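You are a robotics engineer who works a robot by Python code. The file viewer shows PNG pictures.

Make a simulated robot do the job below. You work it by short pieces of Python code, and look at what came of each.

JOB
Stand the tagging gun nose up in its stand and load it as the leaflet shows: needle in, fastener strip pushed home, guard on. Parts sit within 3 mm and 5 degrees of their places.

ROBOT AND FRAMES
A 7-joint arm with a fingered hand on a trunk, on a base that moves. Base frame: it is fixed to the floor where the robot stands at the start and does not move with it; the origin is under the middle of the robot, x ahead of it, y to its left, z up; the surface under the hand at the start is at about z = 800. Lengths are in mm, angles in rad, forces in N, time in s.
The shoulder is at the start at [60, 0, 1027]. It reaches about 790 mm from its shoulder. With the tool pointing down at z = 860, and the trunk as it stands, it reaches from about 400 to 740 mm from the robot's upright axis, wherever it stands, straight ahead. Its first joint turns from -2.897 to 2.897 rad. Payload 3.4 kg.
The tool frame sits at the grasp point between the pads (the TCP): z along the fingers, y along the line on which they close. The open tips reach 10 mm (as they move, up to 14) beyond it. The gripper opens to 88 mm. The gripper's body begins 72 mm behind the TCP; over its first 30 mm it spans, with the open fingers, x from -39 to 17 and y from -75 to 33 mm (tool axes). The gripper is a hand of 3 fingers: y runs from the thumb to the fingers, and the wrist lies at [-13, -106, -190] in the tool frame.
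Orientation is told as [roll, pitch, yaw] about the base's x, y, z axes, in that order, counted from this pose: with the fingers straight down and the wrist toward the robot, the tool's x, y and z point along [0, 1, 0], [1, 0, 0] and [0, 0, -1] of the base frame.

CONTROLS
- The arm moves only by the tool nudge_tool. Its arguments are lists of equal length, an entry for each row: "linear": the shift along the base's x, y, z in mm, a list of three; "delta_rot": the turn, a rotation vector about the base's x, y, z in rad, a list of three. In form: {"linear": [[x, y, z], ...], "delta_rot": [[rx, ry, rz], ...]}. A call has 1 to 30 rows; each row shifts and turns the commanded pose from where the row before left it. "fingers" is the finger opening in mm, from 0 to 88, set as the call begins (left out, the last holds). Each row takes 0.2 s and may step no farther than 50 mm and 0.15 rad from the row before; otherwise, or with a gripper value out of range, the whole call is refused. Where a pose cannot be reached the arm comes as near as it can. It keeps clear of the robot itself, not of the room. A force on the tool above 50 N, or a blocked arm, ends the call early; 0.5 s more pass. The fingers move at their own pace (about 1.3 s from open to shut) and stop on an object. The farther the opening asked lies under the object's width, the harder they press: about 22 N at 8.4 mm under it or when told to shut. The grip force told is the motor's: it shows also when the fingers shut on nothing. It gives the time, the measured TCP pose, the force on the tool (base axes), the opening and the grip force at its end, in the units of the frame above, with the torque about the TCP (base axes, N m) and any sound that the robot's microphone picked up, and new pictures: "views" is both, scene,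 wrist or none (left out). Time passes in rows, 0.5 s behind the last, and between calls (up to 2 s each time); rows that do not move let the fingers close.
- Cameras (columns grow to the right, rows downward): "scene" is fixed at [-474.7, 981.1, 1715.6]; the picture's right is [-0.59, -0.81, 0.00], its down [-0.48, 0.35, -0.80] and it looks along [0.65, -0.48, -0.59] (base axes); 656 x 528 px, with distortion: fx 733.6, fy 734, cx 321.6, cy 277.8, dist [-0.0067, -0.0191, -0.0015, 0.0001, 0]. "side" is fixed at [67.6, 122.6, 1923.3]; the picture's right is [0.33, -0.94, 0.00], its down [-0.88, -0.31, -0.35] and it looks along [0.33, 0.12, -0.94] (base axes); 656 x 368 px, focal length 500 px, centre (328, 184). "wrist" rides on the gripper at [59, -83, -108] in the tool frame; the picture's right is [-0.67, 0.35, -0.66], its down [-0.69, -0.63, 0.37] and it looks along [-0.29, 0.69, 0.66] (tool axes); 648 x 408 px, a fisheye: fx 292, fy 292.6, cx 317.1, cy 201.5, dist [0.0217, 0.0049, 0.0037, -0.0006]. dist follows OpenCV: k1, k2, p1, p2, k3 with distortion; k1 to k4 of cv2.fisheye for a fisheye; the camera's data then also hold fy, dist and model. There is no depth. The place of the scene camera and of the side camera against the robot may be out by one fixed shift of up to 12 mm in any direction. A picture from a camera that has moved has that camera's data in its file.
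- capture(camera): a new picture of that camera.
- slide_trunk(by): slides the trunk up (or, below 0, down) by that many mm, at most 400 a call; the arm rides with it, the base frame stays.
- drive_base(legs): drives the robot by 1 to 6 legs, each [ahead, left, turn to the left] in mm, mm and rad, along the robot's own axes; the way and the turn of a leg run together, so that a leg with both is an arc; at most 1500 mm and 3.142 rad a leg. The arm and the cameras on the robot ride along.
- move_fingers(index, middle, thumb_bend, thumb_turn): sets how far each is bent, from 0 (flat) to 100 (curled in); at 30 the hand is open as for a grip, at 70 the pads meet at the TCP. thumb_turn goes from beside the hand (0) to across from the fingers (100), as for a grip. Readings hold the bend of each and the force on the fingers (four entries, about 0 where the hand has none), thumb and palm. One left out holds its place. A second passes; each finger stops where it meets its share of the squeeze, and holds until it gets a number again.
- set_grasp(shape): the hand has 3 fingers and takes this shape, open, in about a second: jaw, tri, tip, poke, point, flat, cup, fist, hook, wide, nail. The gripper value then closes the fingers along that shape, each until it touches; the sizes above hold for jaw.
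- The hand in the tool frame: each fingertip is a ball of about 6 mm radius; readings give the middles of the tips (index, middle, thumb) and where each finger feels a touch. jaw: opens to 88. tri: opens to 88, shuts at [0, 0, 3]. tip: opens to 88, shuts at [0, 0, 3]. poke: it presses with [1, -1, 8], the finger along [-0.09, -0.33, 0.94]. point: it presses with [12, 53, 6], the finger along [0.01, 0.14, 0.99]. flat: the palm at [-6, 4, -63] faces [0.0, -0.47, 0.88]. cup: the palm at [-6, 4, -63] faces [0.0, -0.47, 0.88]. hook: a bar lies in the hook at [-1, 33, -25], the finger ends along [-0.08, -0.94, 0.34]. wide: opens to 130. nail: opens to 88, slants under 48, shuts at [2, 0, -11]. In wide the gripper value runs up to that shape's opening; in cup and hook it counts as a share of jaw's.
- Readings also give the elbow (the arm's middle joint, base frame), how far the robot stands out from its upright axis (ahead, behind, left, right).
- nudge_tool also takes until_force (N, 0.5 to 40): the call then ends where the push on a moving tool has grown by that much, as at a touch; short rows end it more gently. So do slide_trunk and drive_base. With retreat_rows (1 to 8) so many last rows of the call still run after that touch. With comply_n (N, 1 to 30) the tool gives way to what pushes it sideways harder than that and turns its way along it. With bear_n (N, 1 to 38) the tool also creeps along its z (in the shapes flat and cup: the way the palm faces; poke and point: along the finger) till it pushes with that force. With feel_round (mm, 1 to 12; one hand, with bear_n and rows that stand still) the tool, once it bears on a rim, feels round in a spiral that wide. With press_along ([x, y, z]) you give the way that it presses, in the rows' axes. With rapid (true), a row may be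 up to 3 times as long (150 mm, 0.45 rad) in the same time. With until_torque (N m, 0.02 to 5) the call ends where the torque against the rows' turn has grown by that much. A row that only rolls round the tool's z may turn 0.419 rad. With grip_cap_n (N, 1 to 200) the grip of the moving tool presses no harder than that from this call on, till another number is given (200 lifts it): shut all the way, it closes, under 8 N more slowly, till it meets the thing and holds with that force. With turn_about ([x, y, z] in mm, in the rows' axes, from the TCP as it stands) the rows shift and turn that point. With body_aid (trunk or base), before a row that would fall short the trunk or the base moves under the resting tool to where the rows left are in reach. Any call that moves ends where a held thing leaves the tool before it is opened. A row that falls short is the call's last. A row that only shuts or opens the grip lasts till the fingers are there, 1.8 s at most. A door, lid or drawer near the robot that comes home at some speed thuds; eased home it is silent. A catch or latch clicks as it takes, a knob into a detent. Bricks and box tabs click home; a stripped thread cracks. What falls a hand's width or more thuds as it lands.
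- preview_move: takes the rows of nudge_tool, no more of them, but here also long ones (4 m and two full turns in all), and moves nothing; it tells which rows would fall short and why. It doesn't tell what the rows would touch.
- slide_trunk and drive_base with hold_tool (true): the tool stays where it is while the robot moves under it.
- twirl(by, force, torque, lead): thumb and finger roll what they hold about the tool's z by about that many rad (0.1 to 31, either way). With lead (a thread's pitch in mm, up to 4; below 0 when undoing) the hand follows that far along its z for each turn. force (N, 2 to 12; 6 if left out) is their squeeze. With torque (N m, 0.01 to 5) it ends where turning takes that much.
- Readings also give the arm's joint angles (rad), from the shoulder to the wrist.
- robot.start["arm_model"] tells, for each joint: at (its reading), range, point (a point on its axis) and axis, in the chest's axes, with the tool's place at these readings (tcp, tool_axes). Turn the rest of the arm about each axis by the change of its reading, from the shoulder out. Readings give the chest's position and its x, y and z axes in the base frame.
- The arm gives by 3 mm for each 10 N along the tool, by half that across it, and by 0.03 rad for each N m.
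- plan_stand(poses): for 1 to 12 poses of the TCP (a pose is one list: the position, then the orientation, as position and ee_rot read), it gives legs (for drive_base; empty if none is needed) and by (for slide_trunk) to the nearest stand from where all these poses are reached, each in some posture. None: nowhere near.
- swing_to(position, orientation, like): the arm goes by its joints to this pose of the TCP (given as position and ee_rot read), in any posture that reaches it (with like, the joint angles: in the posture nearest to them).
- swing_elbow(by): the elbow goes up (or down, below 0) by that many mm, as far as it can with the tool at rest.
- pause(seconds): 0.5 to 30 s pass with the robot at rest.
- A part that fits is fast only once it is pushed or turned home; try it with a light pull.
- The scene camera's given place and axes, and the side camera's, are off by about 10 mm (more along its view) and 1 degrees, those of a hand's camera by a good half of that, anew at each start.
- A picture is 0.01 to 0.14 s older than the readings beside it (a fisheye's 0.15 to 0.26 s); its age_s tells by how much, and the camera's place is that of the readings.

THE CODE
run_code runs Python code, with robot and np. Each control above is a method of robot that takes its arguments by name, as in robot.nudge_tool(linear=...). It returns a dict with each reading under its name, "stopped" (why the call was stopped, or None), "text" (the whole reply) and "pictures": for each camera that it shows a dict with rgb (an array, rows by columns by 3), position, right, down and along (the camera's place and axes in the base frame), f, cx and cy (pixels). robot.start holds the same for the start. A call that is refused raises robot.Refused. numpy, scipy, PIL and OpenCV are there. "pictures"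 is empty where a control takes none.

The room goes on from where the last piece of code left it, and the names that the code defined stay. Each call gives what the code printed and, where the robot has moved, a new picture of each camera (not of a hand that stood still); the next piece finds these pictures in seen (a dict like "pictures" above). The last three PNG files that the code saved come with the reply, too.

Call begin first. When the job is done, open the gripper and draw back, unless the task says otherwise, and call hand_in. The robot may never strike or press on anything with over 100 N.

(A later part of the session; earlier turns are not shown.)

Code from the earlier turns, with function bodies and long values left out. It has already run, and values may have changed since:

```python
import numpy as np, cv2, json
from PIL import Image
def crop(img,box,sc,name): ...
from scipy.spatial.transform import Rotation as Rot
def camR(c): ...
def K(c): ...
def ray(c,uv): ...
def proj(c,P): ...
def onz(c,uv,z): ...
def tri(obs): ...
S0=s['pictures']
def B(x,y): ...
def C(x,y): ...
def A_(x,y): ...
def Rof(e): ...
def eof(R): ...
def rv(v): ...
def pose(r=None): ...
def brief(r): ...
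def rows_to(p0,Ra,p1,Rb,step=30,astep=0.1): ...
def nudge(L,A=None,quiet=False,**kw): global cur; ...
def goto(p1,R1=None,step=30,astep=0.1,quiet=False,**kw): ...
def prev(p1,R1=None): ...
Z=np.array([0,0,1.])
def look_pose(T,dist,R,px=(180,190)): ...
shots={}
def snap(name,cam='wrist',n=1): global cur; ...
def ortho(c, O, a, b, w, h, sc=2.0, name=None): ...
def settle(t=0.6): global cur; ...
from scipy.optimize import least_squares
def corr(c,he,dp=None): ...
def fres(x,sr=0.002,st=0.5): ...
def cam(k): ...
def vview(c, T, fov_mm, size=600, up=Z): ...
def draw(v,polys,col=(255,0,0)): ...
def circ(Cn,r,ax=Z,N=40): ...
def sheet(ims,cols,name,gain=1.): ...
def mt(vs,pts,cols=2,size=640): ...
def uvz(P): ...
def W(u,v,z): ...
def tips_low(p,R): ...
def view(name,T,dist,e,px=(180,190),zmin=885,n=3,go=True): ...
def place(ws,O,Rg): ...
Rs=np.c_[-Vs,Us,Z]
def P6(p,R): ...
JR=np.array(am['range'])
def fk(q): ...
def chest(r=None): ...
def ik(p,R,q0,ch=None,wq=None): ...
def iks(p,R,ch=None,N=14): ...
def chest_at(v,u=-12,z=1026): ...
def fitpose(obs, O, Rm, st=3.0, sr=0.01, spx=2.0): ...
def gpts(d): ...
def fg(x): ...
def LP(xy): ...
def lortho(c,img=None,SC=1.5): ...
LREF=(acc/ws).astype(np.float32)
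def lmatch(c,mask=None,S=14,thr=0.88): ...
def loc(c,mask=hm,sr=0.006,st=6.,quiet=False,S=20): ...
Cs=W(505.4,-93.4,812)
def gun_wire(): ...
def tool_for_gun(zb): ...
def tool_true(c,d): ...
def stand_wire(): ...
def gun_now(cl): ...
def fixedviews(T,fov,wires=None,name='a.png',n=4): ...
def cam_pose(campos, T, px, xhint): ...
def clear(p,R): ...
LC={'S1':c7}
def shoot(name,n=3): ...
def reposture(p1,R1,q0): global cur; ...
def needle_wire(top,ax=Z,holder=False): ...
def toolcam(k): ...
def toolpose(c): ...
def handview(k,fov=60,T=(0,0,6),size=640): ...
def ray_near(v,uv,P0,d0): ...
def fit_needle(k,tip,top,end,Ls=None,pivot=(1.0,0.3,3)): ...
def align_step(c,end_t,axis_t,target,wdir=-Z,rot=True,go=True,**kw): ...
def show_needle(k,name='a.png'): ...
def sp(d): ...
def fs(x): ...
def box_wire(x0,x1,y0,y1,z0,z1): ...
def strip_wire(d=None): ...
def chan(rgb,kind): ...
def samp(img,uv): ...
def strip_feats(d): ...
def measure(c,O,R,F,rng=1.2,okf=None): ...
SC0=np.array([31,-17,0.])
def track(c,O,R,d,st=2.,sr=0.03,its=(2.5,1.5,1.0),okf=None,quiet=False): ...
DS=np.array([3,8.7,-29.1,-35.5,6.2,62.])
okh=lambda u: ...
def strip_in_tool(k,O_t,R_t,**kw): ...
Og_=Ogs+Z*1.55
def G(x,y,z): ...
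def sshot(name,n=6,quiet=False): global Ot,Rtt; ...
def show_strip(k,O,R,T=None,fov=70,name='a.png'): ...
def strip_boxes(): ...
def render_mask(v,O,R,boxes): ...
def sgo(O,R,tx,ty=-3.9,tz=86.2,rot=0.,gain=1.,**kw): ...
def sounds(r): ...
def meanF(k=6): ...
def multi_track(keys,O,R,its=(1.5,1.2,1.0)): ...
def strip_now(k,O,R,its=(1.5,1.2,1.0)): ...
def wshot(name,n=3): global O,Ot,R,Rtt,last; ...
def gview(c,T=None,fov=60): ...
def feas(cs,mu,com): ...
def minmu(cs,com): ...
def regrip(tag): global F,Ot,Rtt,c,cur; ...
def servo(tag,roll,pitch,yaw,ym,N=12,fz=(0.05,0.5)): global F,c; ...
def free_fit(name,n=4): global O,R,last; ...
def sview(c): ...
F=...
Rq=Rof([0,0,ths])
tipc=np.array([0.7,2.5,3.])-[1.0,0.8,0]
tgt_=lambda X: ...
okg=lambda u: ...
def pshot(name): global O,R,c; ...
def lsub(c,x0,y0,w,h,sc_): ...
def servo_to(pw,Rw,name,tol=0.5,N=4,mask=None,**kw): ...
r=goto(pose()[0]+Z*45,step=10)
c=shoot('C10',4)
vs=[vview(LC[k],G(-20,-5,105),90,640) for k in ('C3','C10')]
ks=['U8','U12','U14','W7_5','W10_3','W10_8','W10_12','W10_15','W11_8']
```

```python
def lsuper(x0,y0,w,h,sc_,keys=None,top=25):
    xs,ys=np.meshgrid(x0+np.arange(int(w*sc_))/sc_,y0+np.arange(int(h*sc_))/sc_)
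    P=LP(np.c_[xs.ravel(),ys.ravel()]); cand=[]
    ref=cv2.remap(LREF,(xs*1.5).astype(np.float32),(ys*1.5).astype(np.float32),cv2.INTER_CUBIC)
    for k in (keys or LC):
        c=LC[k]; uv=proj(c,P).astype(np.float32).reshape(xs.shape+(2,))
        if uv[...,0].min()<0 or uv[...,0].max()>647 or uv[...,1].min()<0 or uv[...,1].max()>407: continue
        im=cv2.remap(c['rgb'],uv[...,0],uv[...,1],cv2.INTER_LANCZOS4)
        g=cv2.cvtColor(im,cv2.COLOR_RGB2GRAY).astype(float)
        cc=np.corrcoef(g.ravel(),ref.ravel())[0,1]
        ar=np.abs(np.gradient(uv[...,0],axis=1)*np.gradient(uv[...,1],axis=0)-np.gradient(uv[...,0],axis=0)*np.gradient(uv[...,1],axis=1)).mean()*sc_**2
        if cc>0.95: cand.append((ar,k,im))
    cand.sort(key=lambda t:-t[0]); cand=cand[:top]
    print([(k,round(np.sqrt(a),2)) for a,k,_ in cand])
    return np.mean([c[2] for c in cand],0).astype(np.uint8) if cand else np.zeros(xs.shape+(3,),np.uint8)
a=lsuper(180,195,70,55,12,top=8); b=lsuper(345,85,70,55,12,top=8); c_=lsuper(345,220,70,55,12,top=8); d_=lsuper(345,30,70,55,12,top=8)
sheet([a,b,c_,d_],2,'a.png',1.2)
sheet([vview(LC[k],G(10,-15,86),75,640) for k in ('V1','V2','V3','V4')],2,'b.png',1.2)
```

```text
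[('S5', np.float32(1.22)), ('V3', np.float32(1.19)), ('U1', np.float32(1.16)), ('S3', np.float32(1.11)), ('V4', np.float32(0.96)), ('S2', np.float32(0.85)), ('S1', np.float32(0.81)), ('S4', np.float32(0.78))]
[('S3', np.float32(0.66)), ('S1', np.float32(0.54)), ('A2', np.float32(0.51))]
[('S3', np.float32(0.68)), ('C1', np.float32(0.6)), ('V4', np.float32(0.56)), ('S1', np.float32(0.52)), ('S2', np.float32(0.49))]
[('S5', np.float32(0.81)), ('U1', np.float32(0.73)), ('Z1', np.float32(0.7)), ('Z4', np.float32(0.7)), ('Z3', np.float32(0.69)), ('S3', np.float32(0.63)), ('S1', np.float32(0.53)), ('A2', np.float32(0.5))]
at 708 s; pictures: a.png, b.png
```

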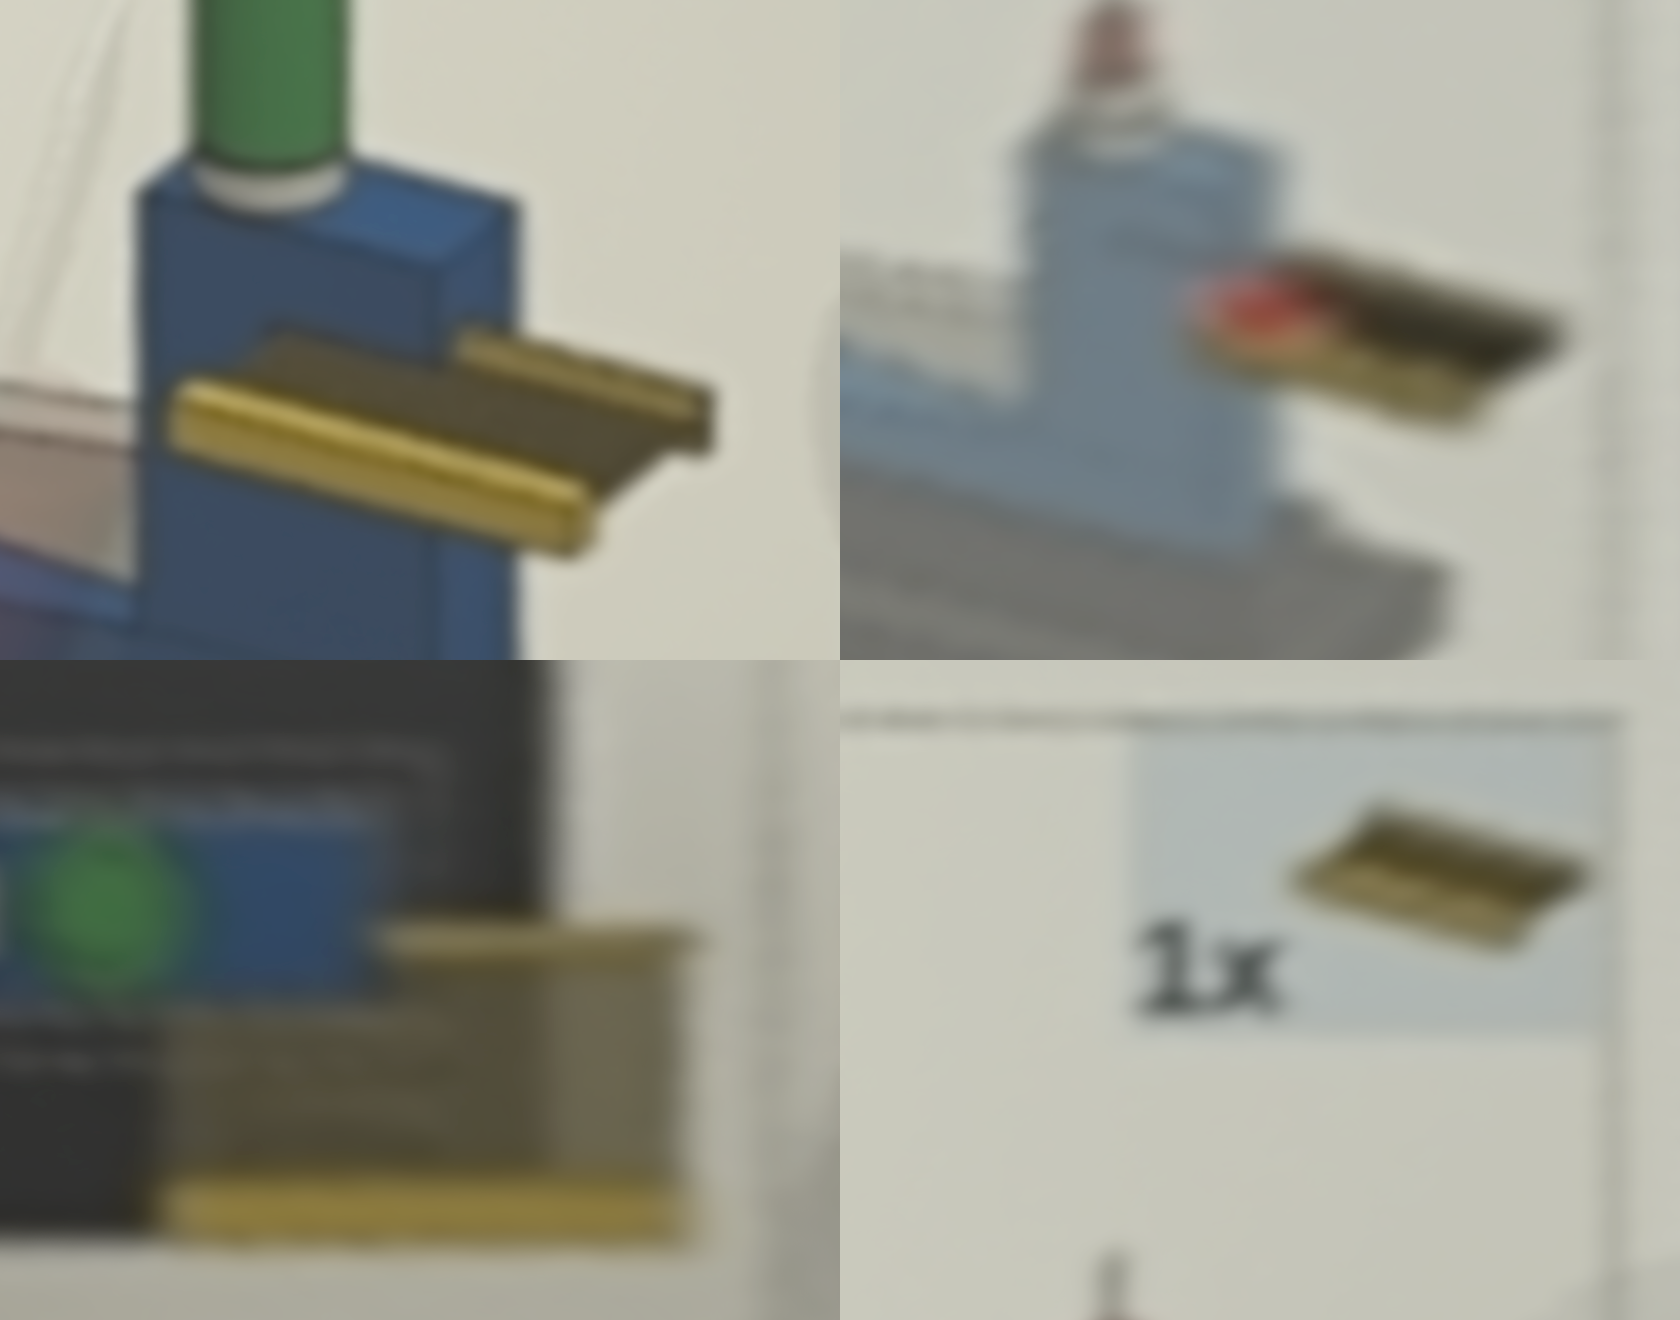

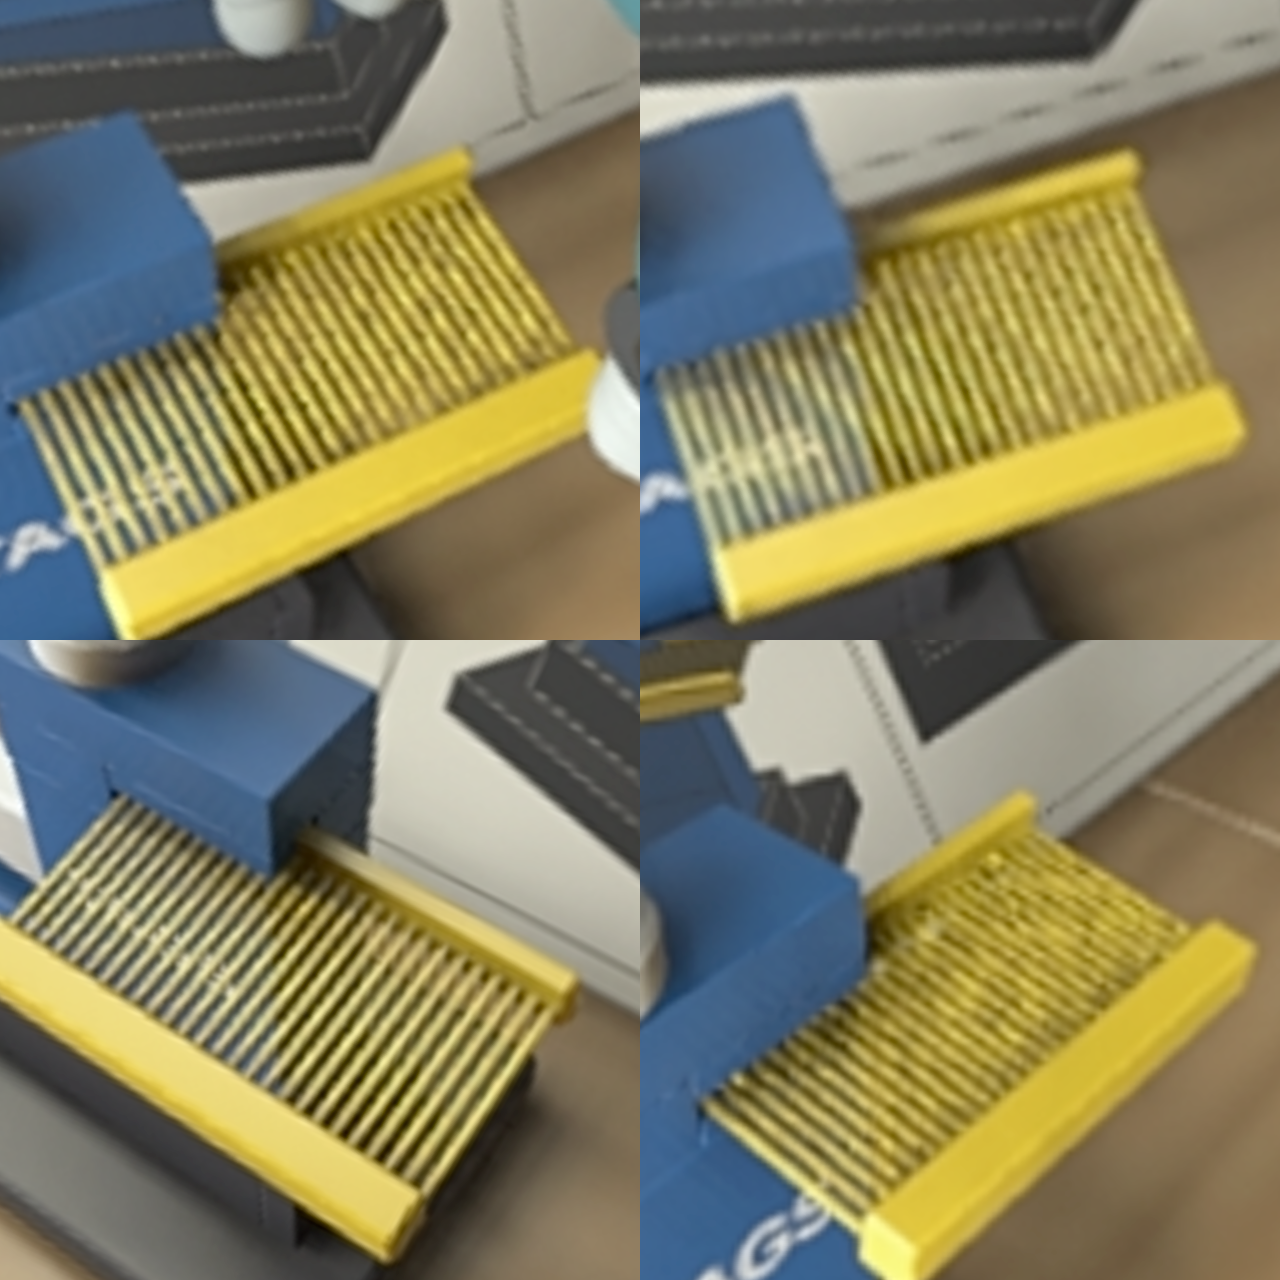

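```python
def patch(c,P0,a,b,w,h,sc=4.):
    xs,ys=np.meshgrid((np.arange(int(w*sc))/sc-w/2),(np.arange(int(h*sc))/sc-h/2))
    P=np.array(P0)+xs.reshape(-1,1)*a+ys.reshape(-1,1)*b
    uv=proj(c,P).astype(np.float32).reshape(xs.shape+(2,))
    return cv2.remap(c['rgb'],uv[...,0],uv[...,1],cv2.INTER_CUBIC)
def pmatch(c0,c1,P0,a,b,w,h,S=4,sc=4.):
    t=patch(c0,P0,a,b,w,h,sc).astype(np.float32); im=patch(c1,P0,a,b,w+2*S,h+2*S,sc).astype(np.float32)
    res=cv2.matchTemplate(im,t,cv2.TM_CCOEFF_NORMED); _,mx,_,(i,j)=cv2.minMaxLoc(res)
    if not(0<i<res.shape[1]-1 and 0<j<res.shape[0]-1): return np.array([np.nan,np.nan]),mx
    dx=.5*(res[j,i-1]-res[j,i+1])/(res[j,i-1]-2*res[j,i]+res[j,i+1]); dy=.5*(res[j-1,i]-res[j+1,i])/(res[j-1,i]-2*res[j,i]+res[j+1,i])
    return np.array([(i+dx)/sc-S,(j+dy)/sc-S]),mx
Pc1=Cs+Rs@np.array([-89,-39,0.]); Pc2=Cs+Rs@np.array([89,-39,0.])
for k in ['U1','U9_2','U10_2','U11_0','U11_1','U12','U13','U14','W5','W7_0','W7_3','W7_5','W8_2']+['W10_%d'%i for i in range(2,16)]+['W11_0','W11_5','W11_9','X4','Y5','B0','B2','B3_0','B3_1','B3_2','B4','C3','C10']:
    d1,m1=pmatch(LC['U8'],LC[k],Pc1,Rs[:,0],Rs[:,1],16,16)
    d2,m2=pmatch(LC['U8'],LC[k],G(-37,-11,66),Rs[:,0],-Rs[:,2],12,14)
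    d3,m3=pmatch(LC['U8'],LC[k],G(-32,0,129),Rs[:,0],Rs[:,1],14,14)
    print(k,'stand',np.round(d1,2),round(m1,2),'TA',np.round(d2,2),round(m2,2),'hub',np.round(d3,2),round(m3,2))
sheet([patch(LC[k],G(-23,-11,75),Rs[:,0],-Rs[:,2],60,70,8) for k in ('U8','U12','B3_2')],3,'a.png',1.2)
```

```text
U1 stand [nan nan] 0.56 TA [-0.15  0.29] 0.99 hub [ 1.29 -1.75] 0.74
U9_2 stand [-0.11 -0.29] 0.99 TA [0.03 0.14] 0.99 hub [-0.29 -0.15] 0.88
U10_2 stand [-0.2  -0.26] 0.99 TA [-0.76 -0.71] 0.99 hub [-1.19  0.79] 0.88
U11_0 stand [-0.26 -0.29] 0.99 TA [-0.87  0.2 ] 0.99 hub [-1.24 -0.19] 0.88
U11_1 stand [-0.34 -0.36] 0.99 TA [-1.2  -0.16] 0.99 hub [-2.01  0.73] 0.88
U12 stand [-0.31 -0.32] 0.99 TA [-1.01 -0.5 ] 0.99 hub [-1.58  0.55] 0.87
U13 stand [-0.2  -0.27] 0.99 TA [-0.94 -0.65] 0.99 hub [-1.38  0.57] 0.87
U14 stand [-0.33 -0.33] 0.99 TA [-0.85 -0.51] 0.99 hub [-1.3  0.4] 0.88
W5 stand [-0.3  -0.35] 0.99 TA [-0.88  1.42] 0.99 hub [-1.25 -1.58] 0.88
W7_0 stand [-0.22 -0.28] 0.99 TA [-0.87 -0.44] 0.99 hub [-1.29  0.35] 0.87
W7_3 stand [-0.42 -0.26] 0.99 TA [-1.23 -1.12] 0.99 hub [-1.99  1.46] 0.88
W7_5 stand [-0.39 -0.25] 0.99 TA [-1.18 -0.73] 0.99 hub [-1.71  0.74] 0.87
W8_2 stand [-0.32 -0.28] 0.99 TA [-0.93 -0.51] 0.99 hub [-1.28  0.36] 0.87
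W10_2 stand [-0.37 -0.31] 0.99 TA [-0.98 -0.43] 0.99 hub [-1.37  0.29] 0.88
W10_3 stand [-0.53 -0.33] 0.99 TA [-1.04  0.63] 0.99 hub [-1.47 -0.93] 0.87
W10_4 stand [-0.52 -0.3 ] 0.99 TA [-1.3  -0.48] 0.99 hub [-1.89  0.76] 0.86
W10_5 stand [-0.51 -0.29] 0.99 TA [-1.69 -1.94] 0.99 hub [-2.64  2.95] 0.85
W10_6 stand [-0.57 -0.37] 0.99 TA [-1.68 -0.99] 0.99 hub [-2.59  2.01] 0.84
W10_7 stand [-0.56 -0.47] 0.99 TA [-1.87 -1.46] 0.99 hub [-2.81  2.74] 0.84
W10_8 stand [-0.68 -0.3 ] 0.99 TA [-1.94 -1.94] 0.99 hub [-2.9  3.3] 0.83
W10_9 stand [-0.67 -0.26] 0.99 TA [-2.13 -2.2 ] 0.99 hub [-3.12  3.8 ] 0.83
W10_10 stand [-0.53 -0.43] 0.98 TA [-2.09 -1.42] 0.99 hub [-3.13  2.98] 0.81
W10_11 stand [-0.76 -0.43] 0.98 TA [-2.16 -1.78] 0.99 hub [-2.97  3.33] 0.79
W10_12 stand [-0.86 -0.57] 0.98 TA [-2.47 -2.02] 0.99 hub [nan nan] 0.78
W10_13 stand [-0.92 -0.44] 0.98 TA [-2.55 -2.05] 0.99 hub [nan nan] 0.76
W10_14 stand [-1.01 -0.51] 0.98 TA [-2.3  -0.87] 0.99 hub [-3.22  3.1 ] 0.77
W10_15 stand [-1.11 -0.57] 0.98 TA [-2.28 -0.62] 0.99 hub [-3.09  2.62] 0.76
W11_0 stand [-1.29 -0.56] 0.98 TA [-2.57 -1.29] 0.99 hub [-3.36  3.59] 0.77
W11_5 stand [-1.48 -0.29] 0.99 TA [-2.16  0.34] 0.99 hub [-2.79  0.14] 0.84
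W11_9 stand [-1.38 -0.2 ] 0.99 TA [-1.99  1.36] 0.99 hub [-2.37 -1.51] 0.87
X4 stand [-1.56 -0.32] 0.99 TA [-1.99  0.42] 0.99 hub [-2.41 -0.03] 0.83
Y5 stand [-1.25 -0.18] 0.99 TA [-1.94  0.45] 0.99 hub [-2.24 -0.38] 0.93
B0 stand [-1.27  2.47] 0.72 TA [-1.65  0.07] 0.99 hub [-1.57 -0.17] 0.96
B2 stand [-0.42  1.1 ] 0.78 TA [-1.57  0.08] 0.99 hub [-1.57 -0.19] 0.98
B3_0 stand [-0.96  0.53] 0.97 TA [-2.37  2.08] 0.99 hub [-2.06 -2.24] 0.97
B3_1 stand [-0.94  0.57] 0.96 TA [-2.08  0.26] 1.0 hub [-2.07 -0.26] 0.99
B3_2 stand [-1.28  0.27] 0.99 TA [-2.81 -1.04] 1.0 hub [nan nan] 0.98
B4 stand [-0.81  0.92] 0.86 TA [-2.1   0.25] 0.99 hub [-2.03 -0.3 ] 0.97
C3 stand [-2.28  0.49] 0.96 TA [-2.05  0.74] 0.79 hub [-2.14 -0.23] 0.69
C10 stand [-2.36  0.31] 0.95 TA [-2.49 -0.79] 0.82 hub [-2.18  0.28] 0.69
at 708 s; pictures: a.png
```

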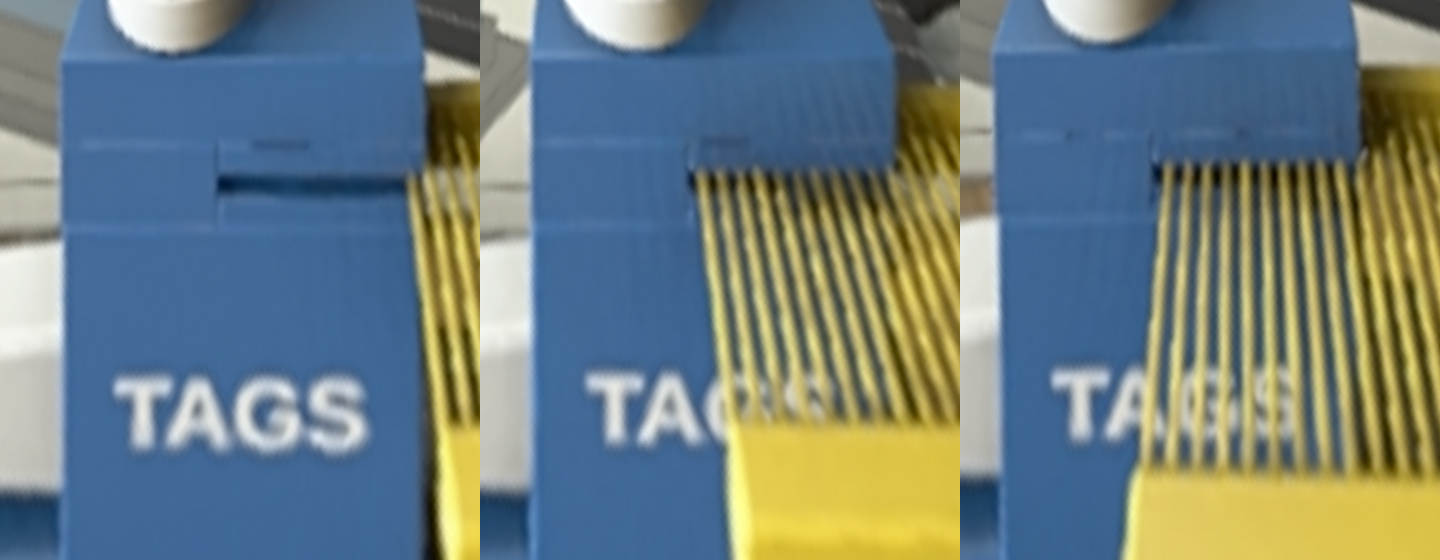

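```python
print(tipc,np.round(Rs.T@Rq,3) if np.ndim(Rq)==2 else Rq)
Rpo=toolpose(LC['B2'])[1]; Rpo=Rs@np.diag([-1,1,-1.])
goto(G(55,-5,200),Rpo,step=20)
cur=robot.set_grasp(shape='poke'); nudge([[0,0,0]]*2,grip_cap_n=200)
print(cur['fingertips'],cur['joint angles'])
goto(G(52,-5,110),Rpo,step=15,until_force=4)
servo_to(G(50,-5,89),Rpo,'D0',N=3,until_force=3)
O,R=G(-27.3,-3.75,86.64),rv(Rs@np.radians([7.4,2,0]))@Rs
t=pshot('D0')
v=vview(LC['D0'],G(-40,-10,80),190,1000); sheet([v],1,'a.png',1.2)
sheet([sview(LC['D0'])],1,'b.png',1.2)
```

```text
[-0.3  1.7  3. ] [[-1. -0.  0.]
 [ 0.  1.  0.]
 [ 0.  0. -1.]]
t 709.9 p [529.1, -112.2, 1012.0] e [0.007, -0.004, 0.177] F [0.2, 0.4, 0.7] M [0.01, -0.01, 0.0] w 33.6 g 0.0 stop None
t 712.0 p [529.0, -112.2, 1011.9] e [0.007, -0.004, 0.175] F [-0.2, -0.2, 0.2] M [-0.04, 0.04, 0.02] w 0.0 g 0.0 stop None
[[2.0, 0.1, 1.2], [-8.2, -3.6, -39.1], [6.5, -2.0, -34.2]] [0.295, 0.487, -0.595, 1.398, 0.864, 0.97, -1.103]
t 716.1 p [531.2, -106.4, 923.3] e [0.001, 0.001, 0.181] F [-1.1, 0.0, -0.3] M [0.01, 0.0, -0.01] w 0.0 g 0.2 stop None
 err [ -1.09  -1.15 -21.64] [ 0.15 -0.06 -0.32]
 err [ 1.54  0.12 -0.39] [-0.19  0.32  0.13]
 err [-0.6  -0.46 -0.01] [ 0.11 -0.04  0.1 ]
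D0 141 lead [-26.84  -3.3   86.57] rot deg [7.44 0.16 0.3 ]
   tip [50.91 -2.84 86.04] 0.0 None
at 721 s; pictures: scene, wrist, side, a.png, b.png
```

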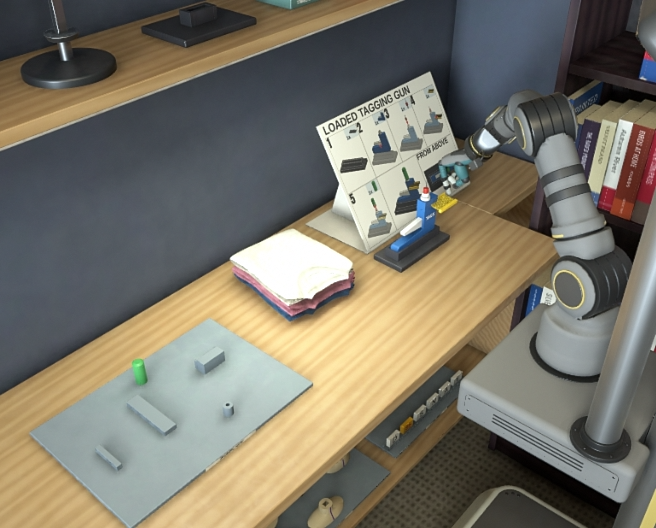

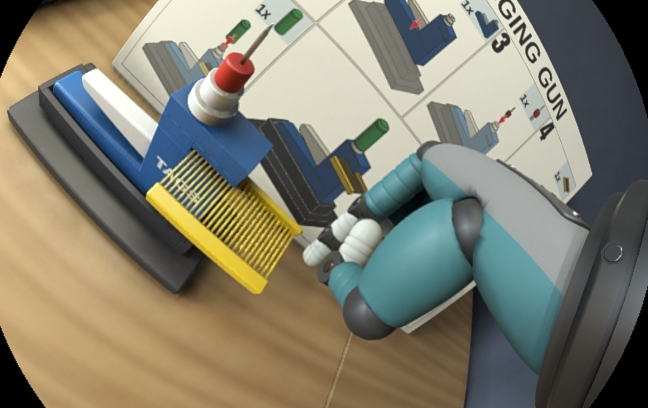

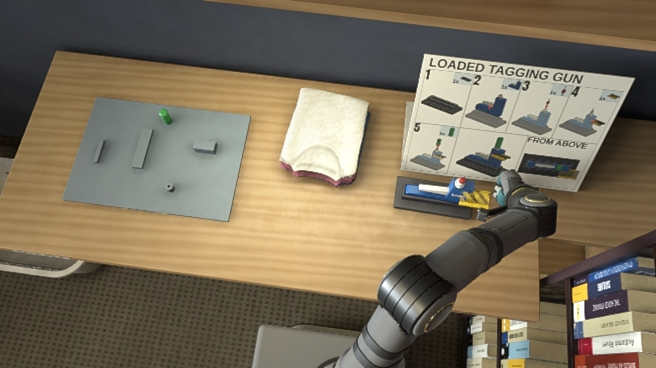

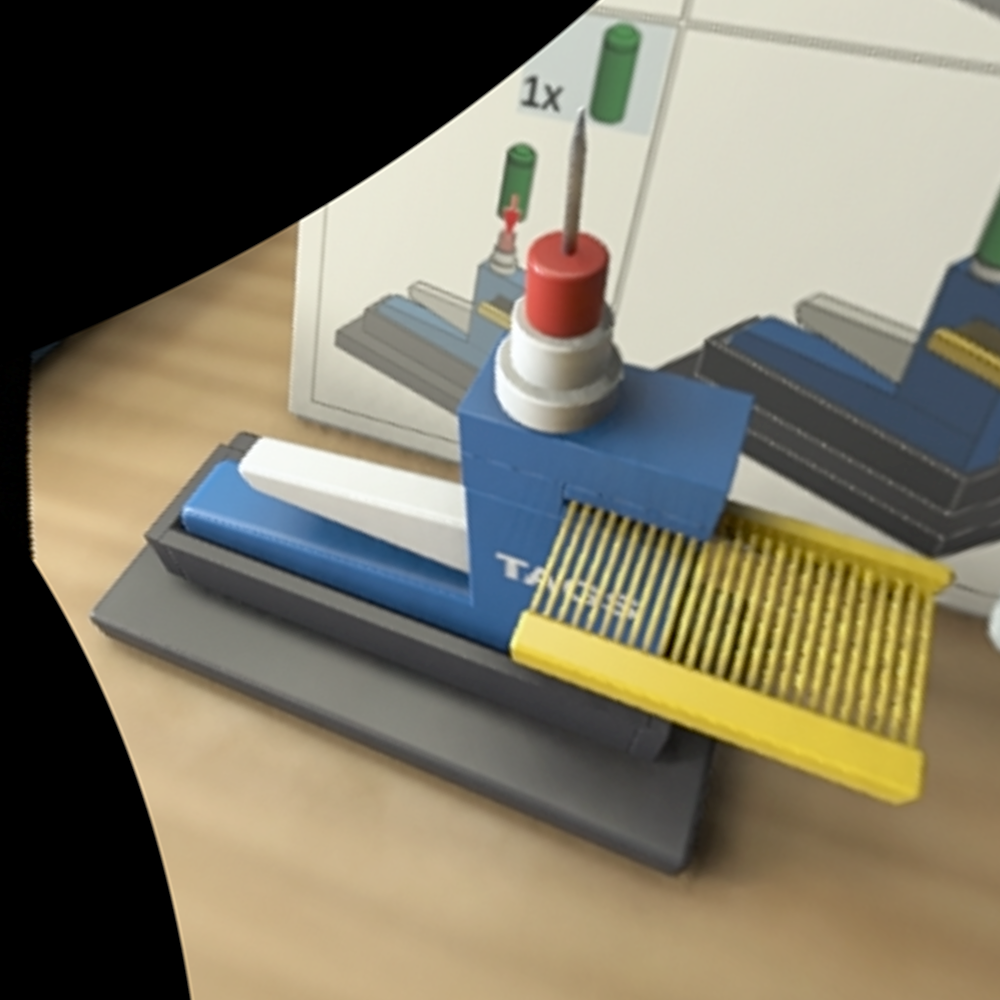

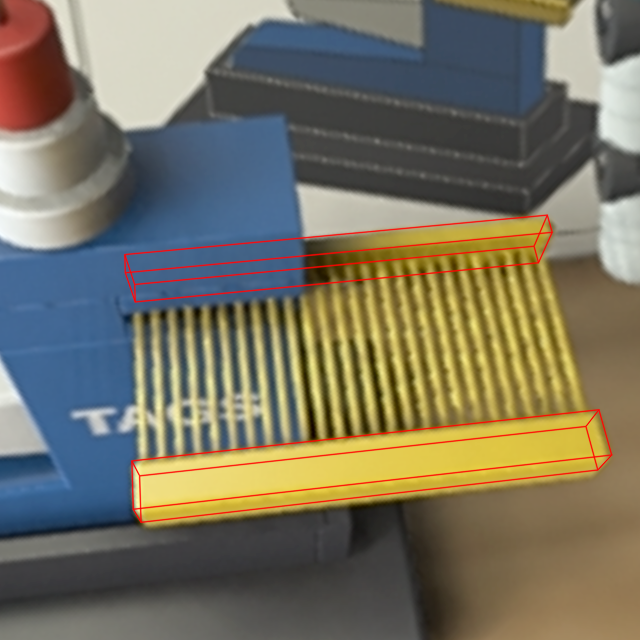

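```python
GREF='D0'; Og0=G(-1.7,0,0)
GPS=[((-37.5,-11,66),'f',12,12),((-32,0,125),'v',16,20),((-32,-5,105),'v',22,16),((-133,-8,27),'v',14,14),((-108,-4,55),'v',16,16),((-45,-11,101),'v',8,8),((-47,-11,38),'v',12,16)]
def gun6(k,ref=None):
    c0=LC[ref or GREF]; c1=LC[k]; P=[];UV=[]
    for p_,ty,w,h in GPS:
        P0=Og0+Rs@np.array(p_,float)
        if ty=='f': a,b=Rs[:,0],-Rs[:,2]
        else:
            n_=P0-c0['position']; n_/=np.linalg.norm(n_); a=np.cross(n_,Z); a/=np.linalg.norm(a); b=np.cross(n_,a)
        d,m=pmatch(c0,c1,P0,a,b,w,h,S=7)
        if np.isfinite(d[0]) and m>0.85: P.append(p_); UV.append(proj(c1,P0+a*d[0]+b*d[1])[0])
    P=np.array(P,float); UV=np.array(UV); piv=np.array([-135.,0,1])
    def ps(x): Rg_=Rs@rv(x[3:]); return Og0+Rs@(piv+x[:3])-Rg_@piv,Rg_
    def f(x):
        Oq,Rq_=ps(x); return np.r_[(proj(c1,Oq+P@Rq_.T)-UV).ravel()/0.2,x[0]/3,x[1]/0.7,x[2]/0.15,x[3:]/0.03]
    so=least_squares(f,np.zeros(6),loss='soft_l1',x_scale='jac'); return (*ps(so.x),so.x,len(P))
def dshot(name,n=3,rows=6):
    global O,R,c,F
    r=nudge([[0,0,0]]*rows,quiet=True); F=Rs.T@np.array(r['mean force']); sn=sounds(r)
    snap(name,n=n); c,_=loc(cam(name),quiet=True); LC[name]=c
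    import io,contextlib
    Oq,Rq_,x,npt=gun6(name)
    with contextlib.redirect_stdout(io.StringIO()):
        F_=[f for f in strip_feats(DS) if not (f[0][1]>-2 and f[0][0]<33) and not (f[4]=='ridge' and f[0][1]>-10 and f[0][0]<27)]; best=None
        for a in (-3,0,2.5,5,7.4):
          for b in (-2,0,2):
            for y in (-2,0,2):
                R_=Rq_@rv(np.radians([a,b,y])); O_=Oq+Rq_@np.array([-25.2,-3.6,86.4])+Rq_@np.array([12,0,0])-R_@np.array([12,0,0])
                j,uv,nn=measure(c,O_,R_,[f for f in F_ if f[4]=='edge'][::2],1.2,okg)
                if best is None or len(j)>best[0]: best=(len(j),O_,R_)
        O,R=strip_now(name,best[1],best[2],its=(2,1.5,1.2,1.0))
    pt,Rt=toolpose(c); rr=np.degrees(Rot.from_matrix(Rq_.T@R).as_rotvec())
    print(name,'F',np.round(F,1),'gun',np.round(x[:2],1),np.round(np.degrees(x[3:]),1),npt,'| lead',np.round(Rq_.T@(O-Oq),1),'cen',np.round(Rq_.T@(O+R@SC0-Oq),1),'rot',np.round(rr,1),'| tip',np.round(Rs.T@(pt+Rt@tipc-Og_),1),sn)
    return rr
def gmove(d,n=3,**kw):
    r=nudge([Rs@np.array(d,float)/n]*n,quiet=True,**kw)
    if sounds(r): print('SOUND',sounds(r))
    return r
dshot('D1')
gmove([-7,-0.5,0.4],5); dshot('D2')
gmove([-4,0,0],8,until_force=3); dshot('D3')
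for i in range(3):
    gmove([0,1.5,0],3); dshot('D4_%d'%i)
sheet([sview(LC['D4_2'])],1,'b.png',1.2)
```

```text
D1 F [-0.2 -0.2 -0. ] gun [-0. -0.] [0. 0. 0.] 7 | lead [-25.1  -3.4  86.7] cen [  6.  -20.   84.3] rot [7.3 0.3 0.4] | tip [50.9 -2.8 86. ] []
D2 F [ 0.1 -0.1 -0. ] gun [0.  0.1] [0.3 0.  0.1] 7 | lead [-25.2  -3.   86.2] cen [  5.9 -19.8  84.1] rot [7.2 0.1 0.2] | tip [43.7 -2.1 86.6] []
t 727.6 p [527.6, -96.3, 903.1] e [-0.001, 0.001, 0.184] F [-0.1, -2.0, -0.4] M [0.04, -0.01, -0.01] w 0.0 g 0.1 stop stopped in row 8: the force on the tool changed by as much as was asked; the commanded pose now lies on the row's line, as far along as the tool got
D3 F [2.3 0.2 0.3] gun [0.2 0.1] [ 0.4 -0.6 -0.3] 7 | lead [-25.2  -3.3  85.8] cen [  6.3 -19.4  85.4] rot [-0.3  0.9  1.7] | tip [41.  -3.1 86.4] []
D4_0 F [2.8 0.3 0.8] gun [0.3 0.1] [ 0.4 -0.8 -0.3] 7 | lead [-25.2  -3.4  86.1] cen [  5.7 -20.5  85.4] rot [-0.2  1.3 -0.2] | tip [40.3 -1.5 85.4] []
D4_1 F [ 1.4  0.1 -0.2] gun [0.  0.2] [ 0.1 -0.4 -0.5] 7 | lead [-25.2  -3.7  86. ] cen [  6.1 -20.2  85.4] rot [ 2.5 -0.3  0.9] | tip [40.5 -0.1 86.3] []
D4_2 F [-0.1  0.2  0. ] gun [-0.3  0.2] [ 0.   0.1 -0.5] 7 | lead [-25.1  -3.1  86.4] cen [  5.2 -21.3  86.9] rot [ 0.5 -1.1 -2.2] | tip [39.3  1.  86.7] []
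at 737 s; pictures: scene, wrist, side, b.png
```

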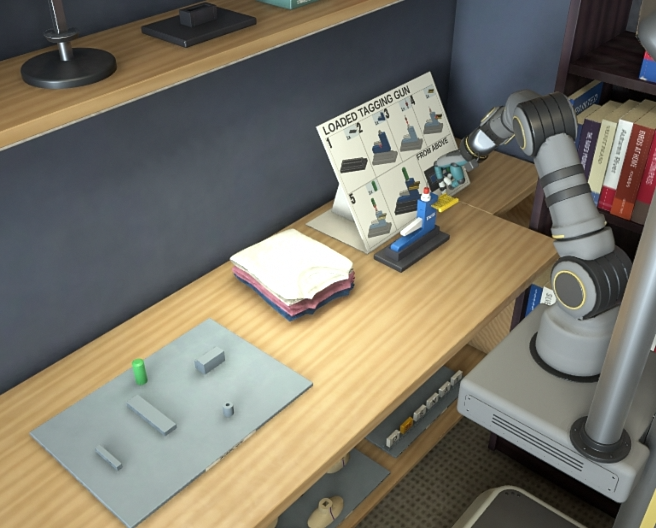

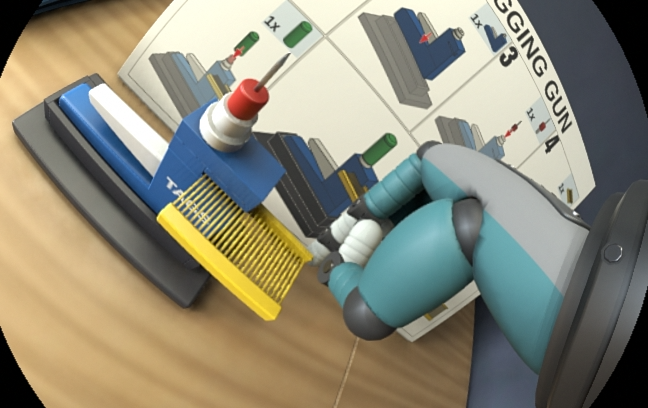

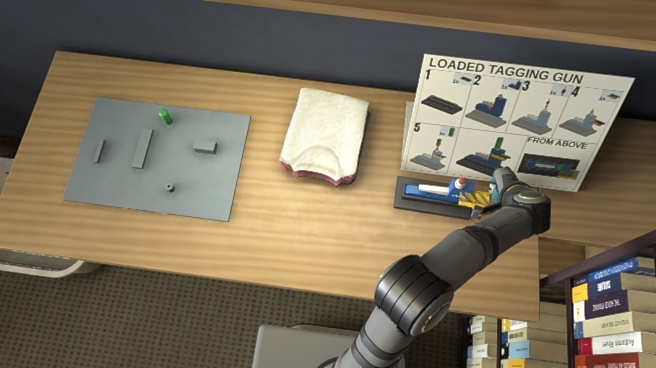

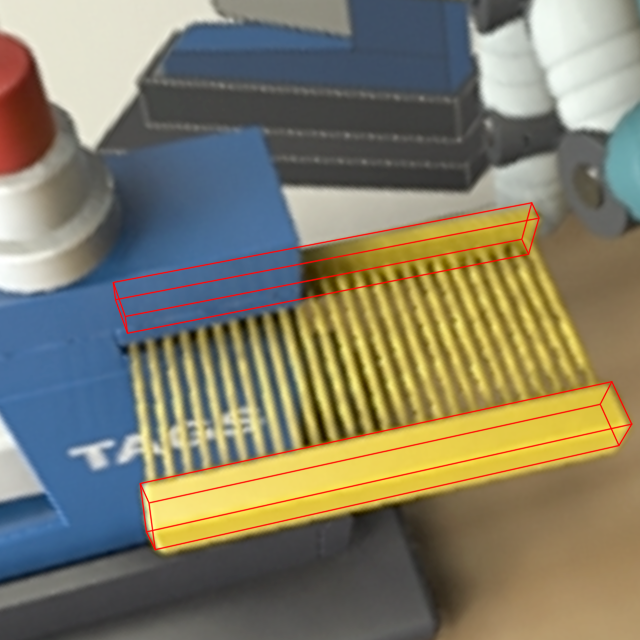

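```python
gmove([5,0,0],3); gmove([0,-5.2,0],3); dshot('D5')
t=Rs.T@(toolpose(c)[0]+toolpose(c)[1]@tipc-Og_)
gmove([0,-4.2-t[1],86.3-t[2]],2); dshot('D6')
gmove([-5,0,0],10,until_force=3); dshot('D7')
for i in range(6):
    gmove([-0.8,0,0],3,until_force=6); dshot('D8_%d'%i)
    if F[0]>13 or F[0]<1: break
sheet([sview(c)],1,'b.png',1.2)
```

```text
D5 F [ 0.1 -0.  -0. ] gun [0.1 0.1] [ 0.3 -0.  -0.3] 7 | lead [-25.3  -3.2  86.6] cen [  5.8 -19.9  84.2] rot [7.  0.5 0.3] | tip [45.1 -4.1 86.7] []
D6 F [-0.2  0.  -0.2] gun [0.  0.1] [ 0.4 -0.  -0.3] 7 | lead [-25.2  -3.   86.2] cen [  5.8 -19.8  84. ] rot [7.  0.2 0.1] | tip [44.3 -3.5 86.5] []
D7 F [2.7 0.  0.4] gun [0.4 0.1] [ 0.5 -1.4 -0.3] 7 | lead [-25.1  -2.5  86.7] cen [  5.5 -20.1  85.2] rot [-0.1  2.7 -1.2] | tip [40.4 -3.6 86.8] []
D8_0 F [ 2.4 -0.   0.5] gun [0.2 0.1] [ 0.4 -1.1 -0.1] 7 | lead [-25.2  -2.5  86.4] cen [  5.9 -19.3  85.2] rot [-0.5  2.6  0.4] | tip [40.2 -3.8 86.8] []
D8_1 F [3.1 0.1 1. ] gun [0.4 0.1] [ 0.4 -1.6 -0.1] 7 | lead [-25.1  -2.6  86.8] cen [  5.2 -20.7  85.3] rot [-0.5  3.1 -2. ] | tip [39.9 -4.1 86.8] []
D8_2 F [3.8 0.2 0.9] gun [0.6 0.2] [ 0.6 -1.9 -0.1] 7 | lead [-25.1  -2.5  86.8] cen [  5.3 -20.4  85.3] rot [-0.4  3.1 -1.6] | tip [38.8 -3.6 86.5] []
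D8_3 F [3.  0.7 0.6] gun [-0.2  0.9] [ 2.3 -2.6 -0.7] 4 | lead [-25.2  -4.4  89.1] cen [  5.1 -22.6  87.6] rot [ 1.1  2.2 -2.3] | tip [38.4 -3.1 86.3] []
D8_4 F [4.4 0.2 1.2] gun [-0.1  0.7] [ 2.1 -2.8 -0.5] 4 | lead [-25.2  -4.3  89.2] cen [  5.  -22.5  87.4] rot [ 1.   2.7 -2.2] | tip [37.7 -3.6 85.6] []
D8_5 F [5.7 0.5 1.4] gun [0.1 0.7] [ 2.  -3.4 -0.8] 4 | lead [-25.2  -4.5  89.3] cen [  5.1 -22.6  87.5] rot [ 1.3  2.7 -2. ] | tip [36.9 -3.  86.3] []
at 761 s; pictures: scene, wrist, side, b.png
```

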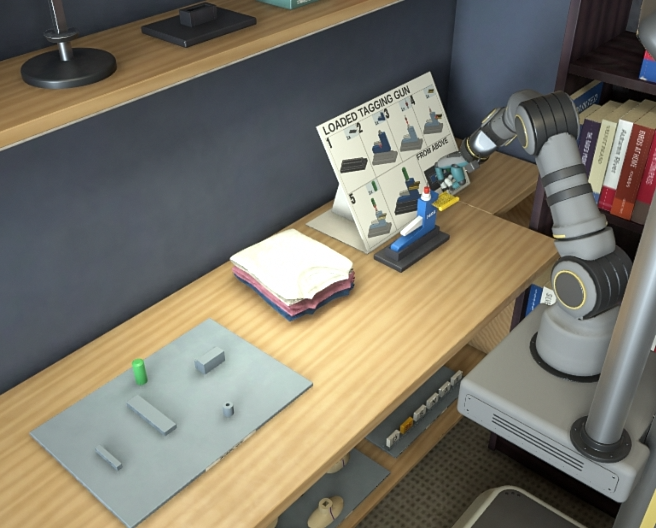

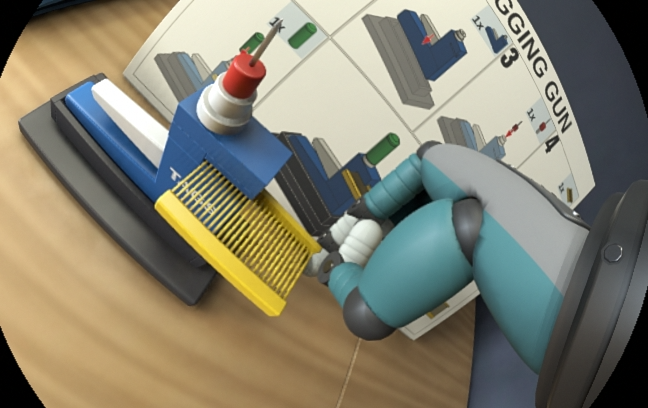

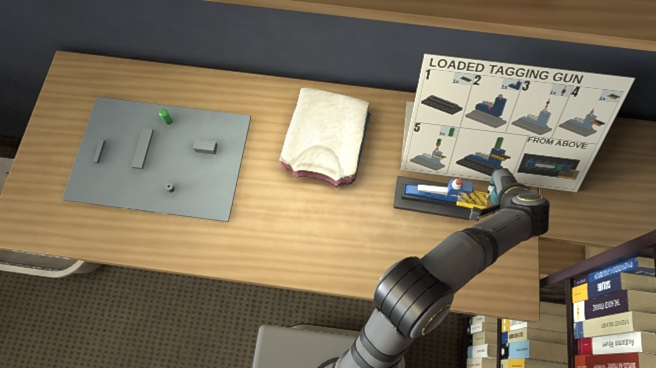

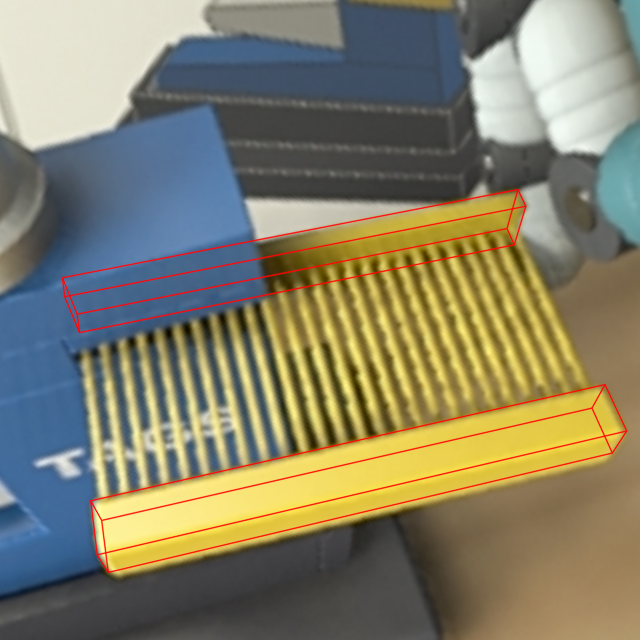

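```python
gmove([8,0,0],16); dshot('D9')
gmove([10,0,0],3); p,R_=pose(); goto(np.array([p[0],p[1],1020.]),step=20)
def Rpinch(tl,lean=0):
    s_,c_=np.sin(np.radians(tl)),np.cos(np.radians(tl))
    return Rs@np.array([[0,-c_,-s_],[-1,0,0],[0,s_,-c_]]).T
print(JR)
for tl in (30,40,50,60):
    Rp=Rpinch(tl); pp=G(-6.2,-3.6,86.3)-Rp@np.array([0,0,2.5])
    for q0 in ([0,0.3,0,1.7,0,0.8,0],cur['joint angles'],[-0.5,0.5,-0.5,1.5,1.5,1.2,-1.5],[-0.7,0.3,0,1.7,-1,1.2,1.5]):
        q,e,el=ik(pp,Rp,np.array(q0,float)); print(tl,np.round(q,2),round(e,2),'elbow',uvz(el),'wrist',uvz(pp+Rp@np.array([-13,-106,-190])))
```

```text
D9 F [0.3 0.1 0.1] gun [-0.2  0.6] [ 0.3  0.  -0.5] 7 | lead [-25.2  -3.7  85.8] cen [  6.6 -19.3  86.7] rot [ 1.1 -2.2  2.5] | tip [42.1 -2.4 86.1] []
t 769.7 p [528.8, -107.0, 1020.8] e [-0.001, 0.003, 0.184] F [-0.5, 0.3, 0.3] M [0.03, -0.02, -0.01] w 0.0 g 0.1 stop None
[[-2.86  2.86]
 [-1.47  2.06]
 [-2.57  2.57]
 [ 0.03  2.57]
 [-2.86  2.86]
 [-2.01  2.01]
 [-3.    3.  ]]
30 [ 1.45  1.17  1.26  1.36 -0.3   1.13 -2.18] 0.0 elbow [ 115.15 -171.23 1116.5 ] wrist [ 411.97 -258.86 1072.06]
30 [ 1.32  0.96  0.94  1.36  0.09  1.11 -2.4 ] 0.03 elbow [ 134.11 -144.25 1158.05] wrist [ 411.97 -258.86 1072.06]
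30 [ 1.21  0.86  0.72  1.36  0.32  1.13 -2.53] 0.01 elbow [ 149.7  -124.36 1176.19] wrist [ 411.97 -258.86 1072.06]
30 [ 0.46  0.77 -0.42  1.36 -2.04 -1.44  0.25] 0.0 elbow [ 228.39  -34.93 1189.87] wrist [ 411.97 -258.86 1072.06]
40 [ 1.59  1.29  1.39  1.5  -0.39  1.   -2.25] 0.0 elbow [  81.36 -185.71 1091.99] wrist [ 383.2  -258.03 1054.67]
40 [ 1.48  1.01  1.07  1.5   0.09  0.96 -2.55] 0.04 elbow [ 102.41 -158.99 1149.79] wrist [ 383.2  -258.03 1054.67]
40 [ 1.41  0.92  0.93  1.5   0.26  0.98 -2.66] 0.02 elbow [ 113.79 -145.84 1166.55] wrist [ 383.2  -258.03 1054.67]
40 [ 0.53  0.71 -0.35  1.5  -1.96 -1.36  0.03] 0.0 elbow [ 213.39  -40.55 1201.47] wrist [ 383.2  -258.03 1054.67]
50 [ 1.23  0.74  0.54  1.61 -2.32 -1.03 -0.02] 0.05 elbow [ 134.71 -113.44 1197.3 ] wrist [ 357.88 -257.29 1032.55]
50 [ 1.67  1.26  1.33  1.61 -0.2   0.85 -2.52] 0.02 elbow [  60.25 -186.28 1096.21] wrist [ 357.88 -257.29 1032.55]
50 [ 1.59  1.06  1.12  1.61  0.18  0.85 -2.77] 0.04 elbow [  78.67 -167.86 1140.72] wrist [ 357.88 -257.29 1032.55]
50 [ 0.65  0.68 -0.23  1.61 -1.87 -1.31 -0.2 ] 0.01 elbow [ 198.6   -52.56 1206.76] wrist [ 357.88 -257.29 1032.55]
60 [ 0.87  0.68  0.02  1.69 -1.85 -1.24 -0.41] 0.02 elbow [ 175.14  -78.44 1205.58] wrist [ 336.78 -256.68 1006.36]
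60 [ 1.77  1.42  1.4   1.69 -0.26  0.78 -2.65] 0.1 elbow [  35.34 -193.54 1059.32] wrist [ 336.78 -256.68 1006.36]
60 [ 1.76  1.37  1.36  1.69 -0.17  0.77 -2.72] 0.04 elbow [  38.03 -191.88 1071.1 ] wrist [ 336.78 -256.68 1006.36]
60 [ 0.81  0.69 -0.05  1.69 -1.81 -1.28 -0.42] 0.0 elbow [ 182.03  -72.33 1205.49] wrist [ 336.78 -256.68 1006.36]
at 770 s; pictures: scene, wrist, side
```

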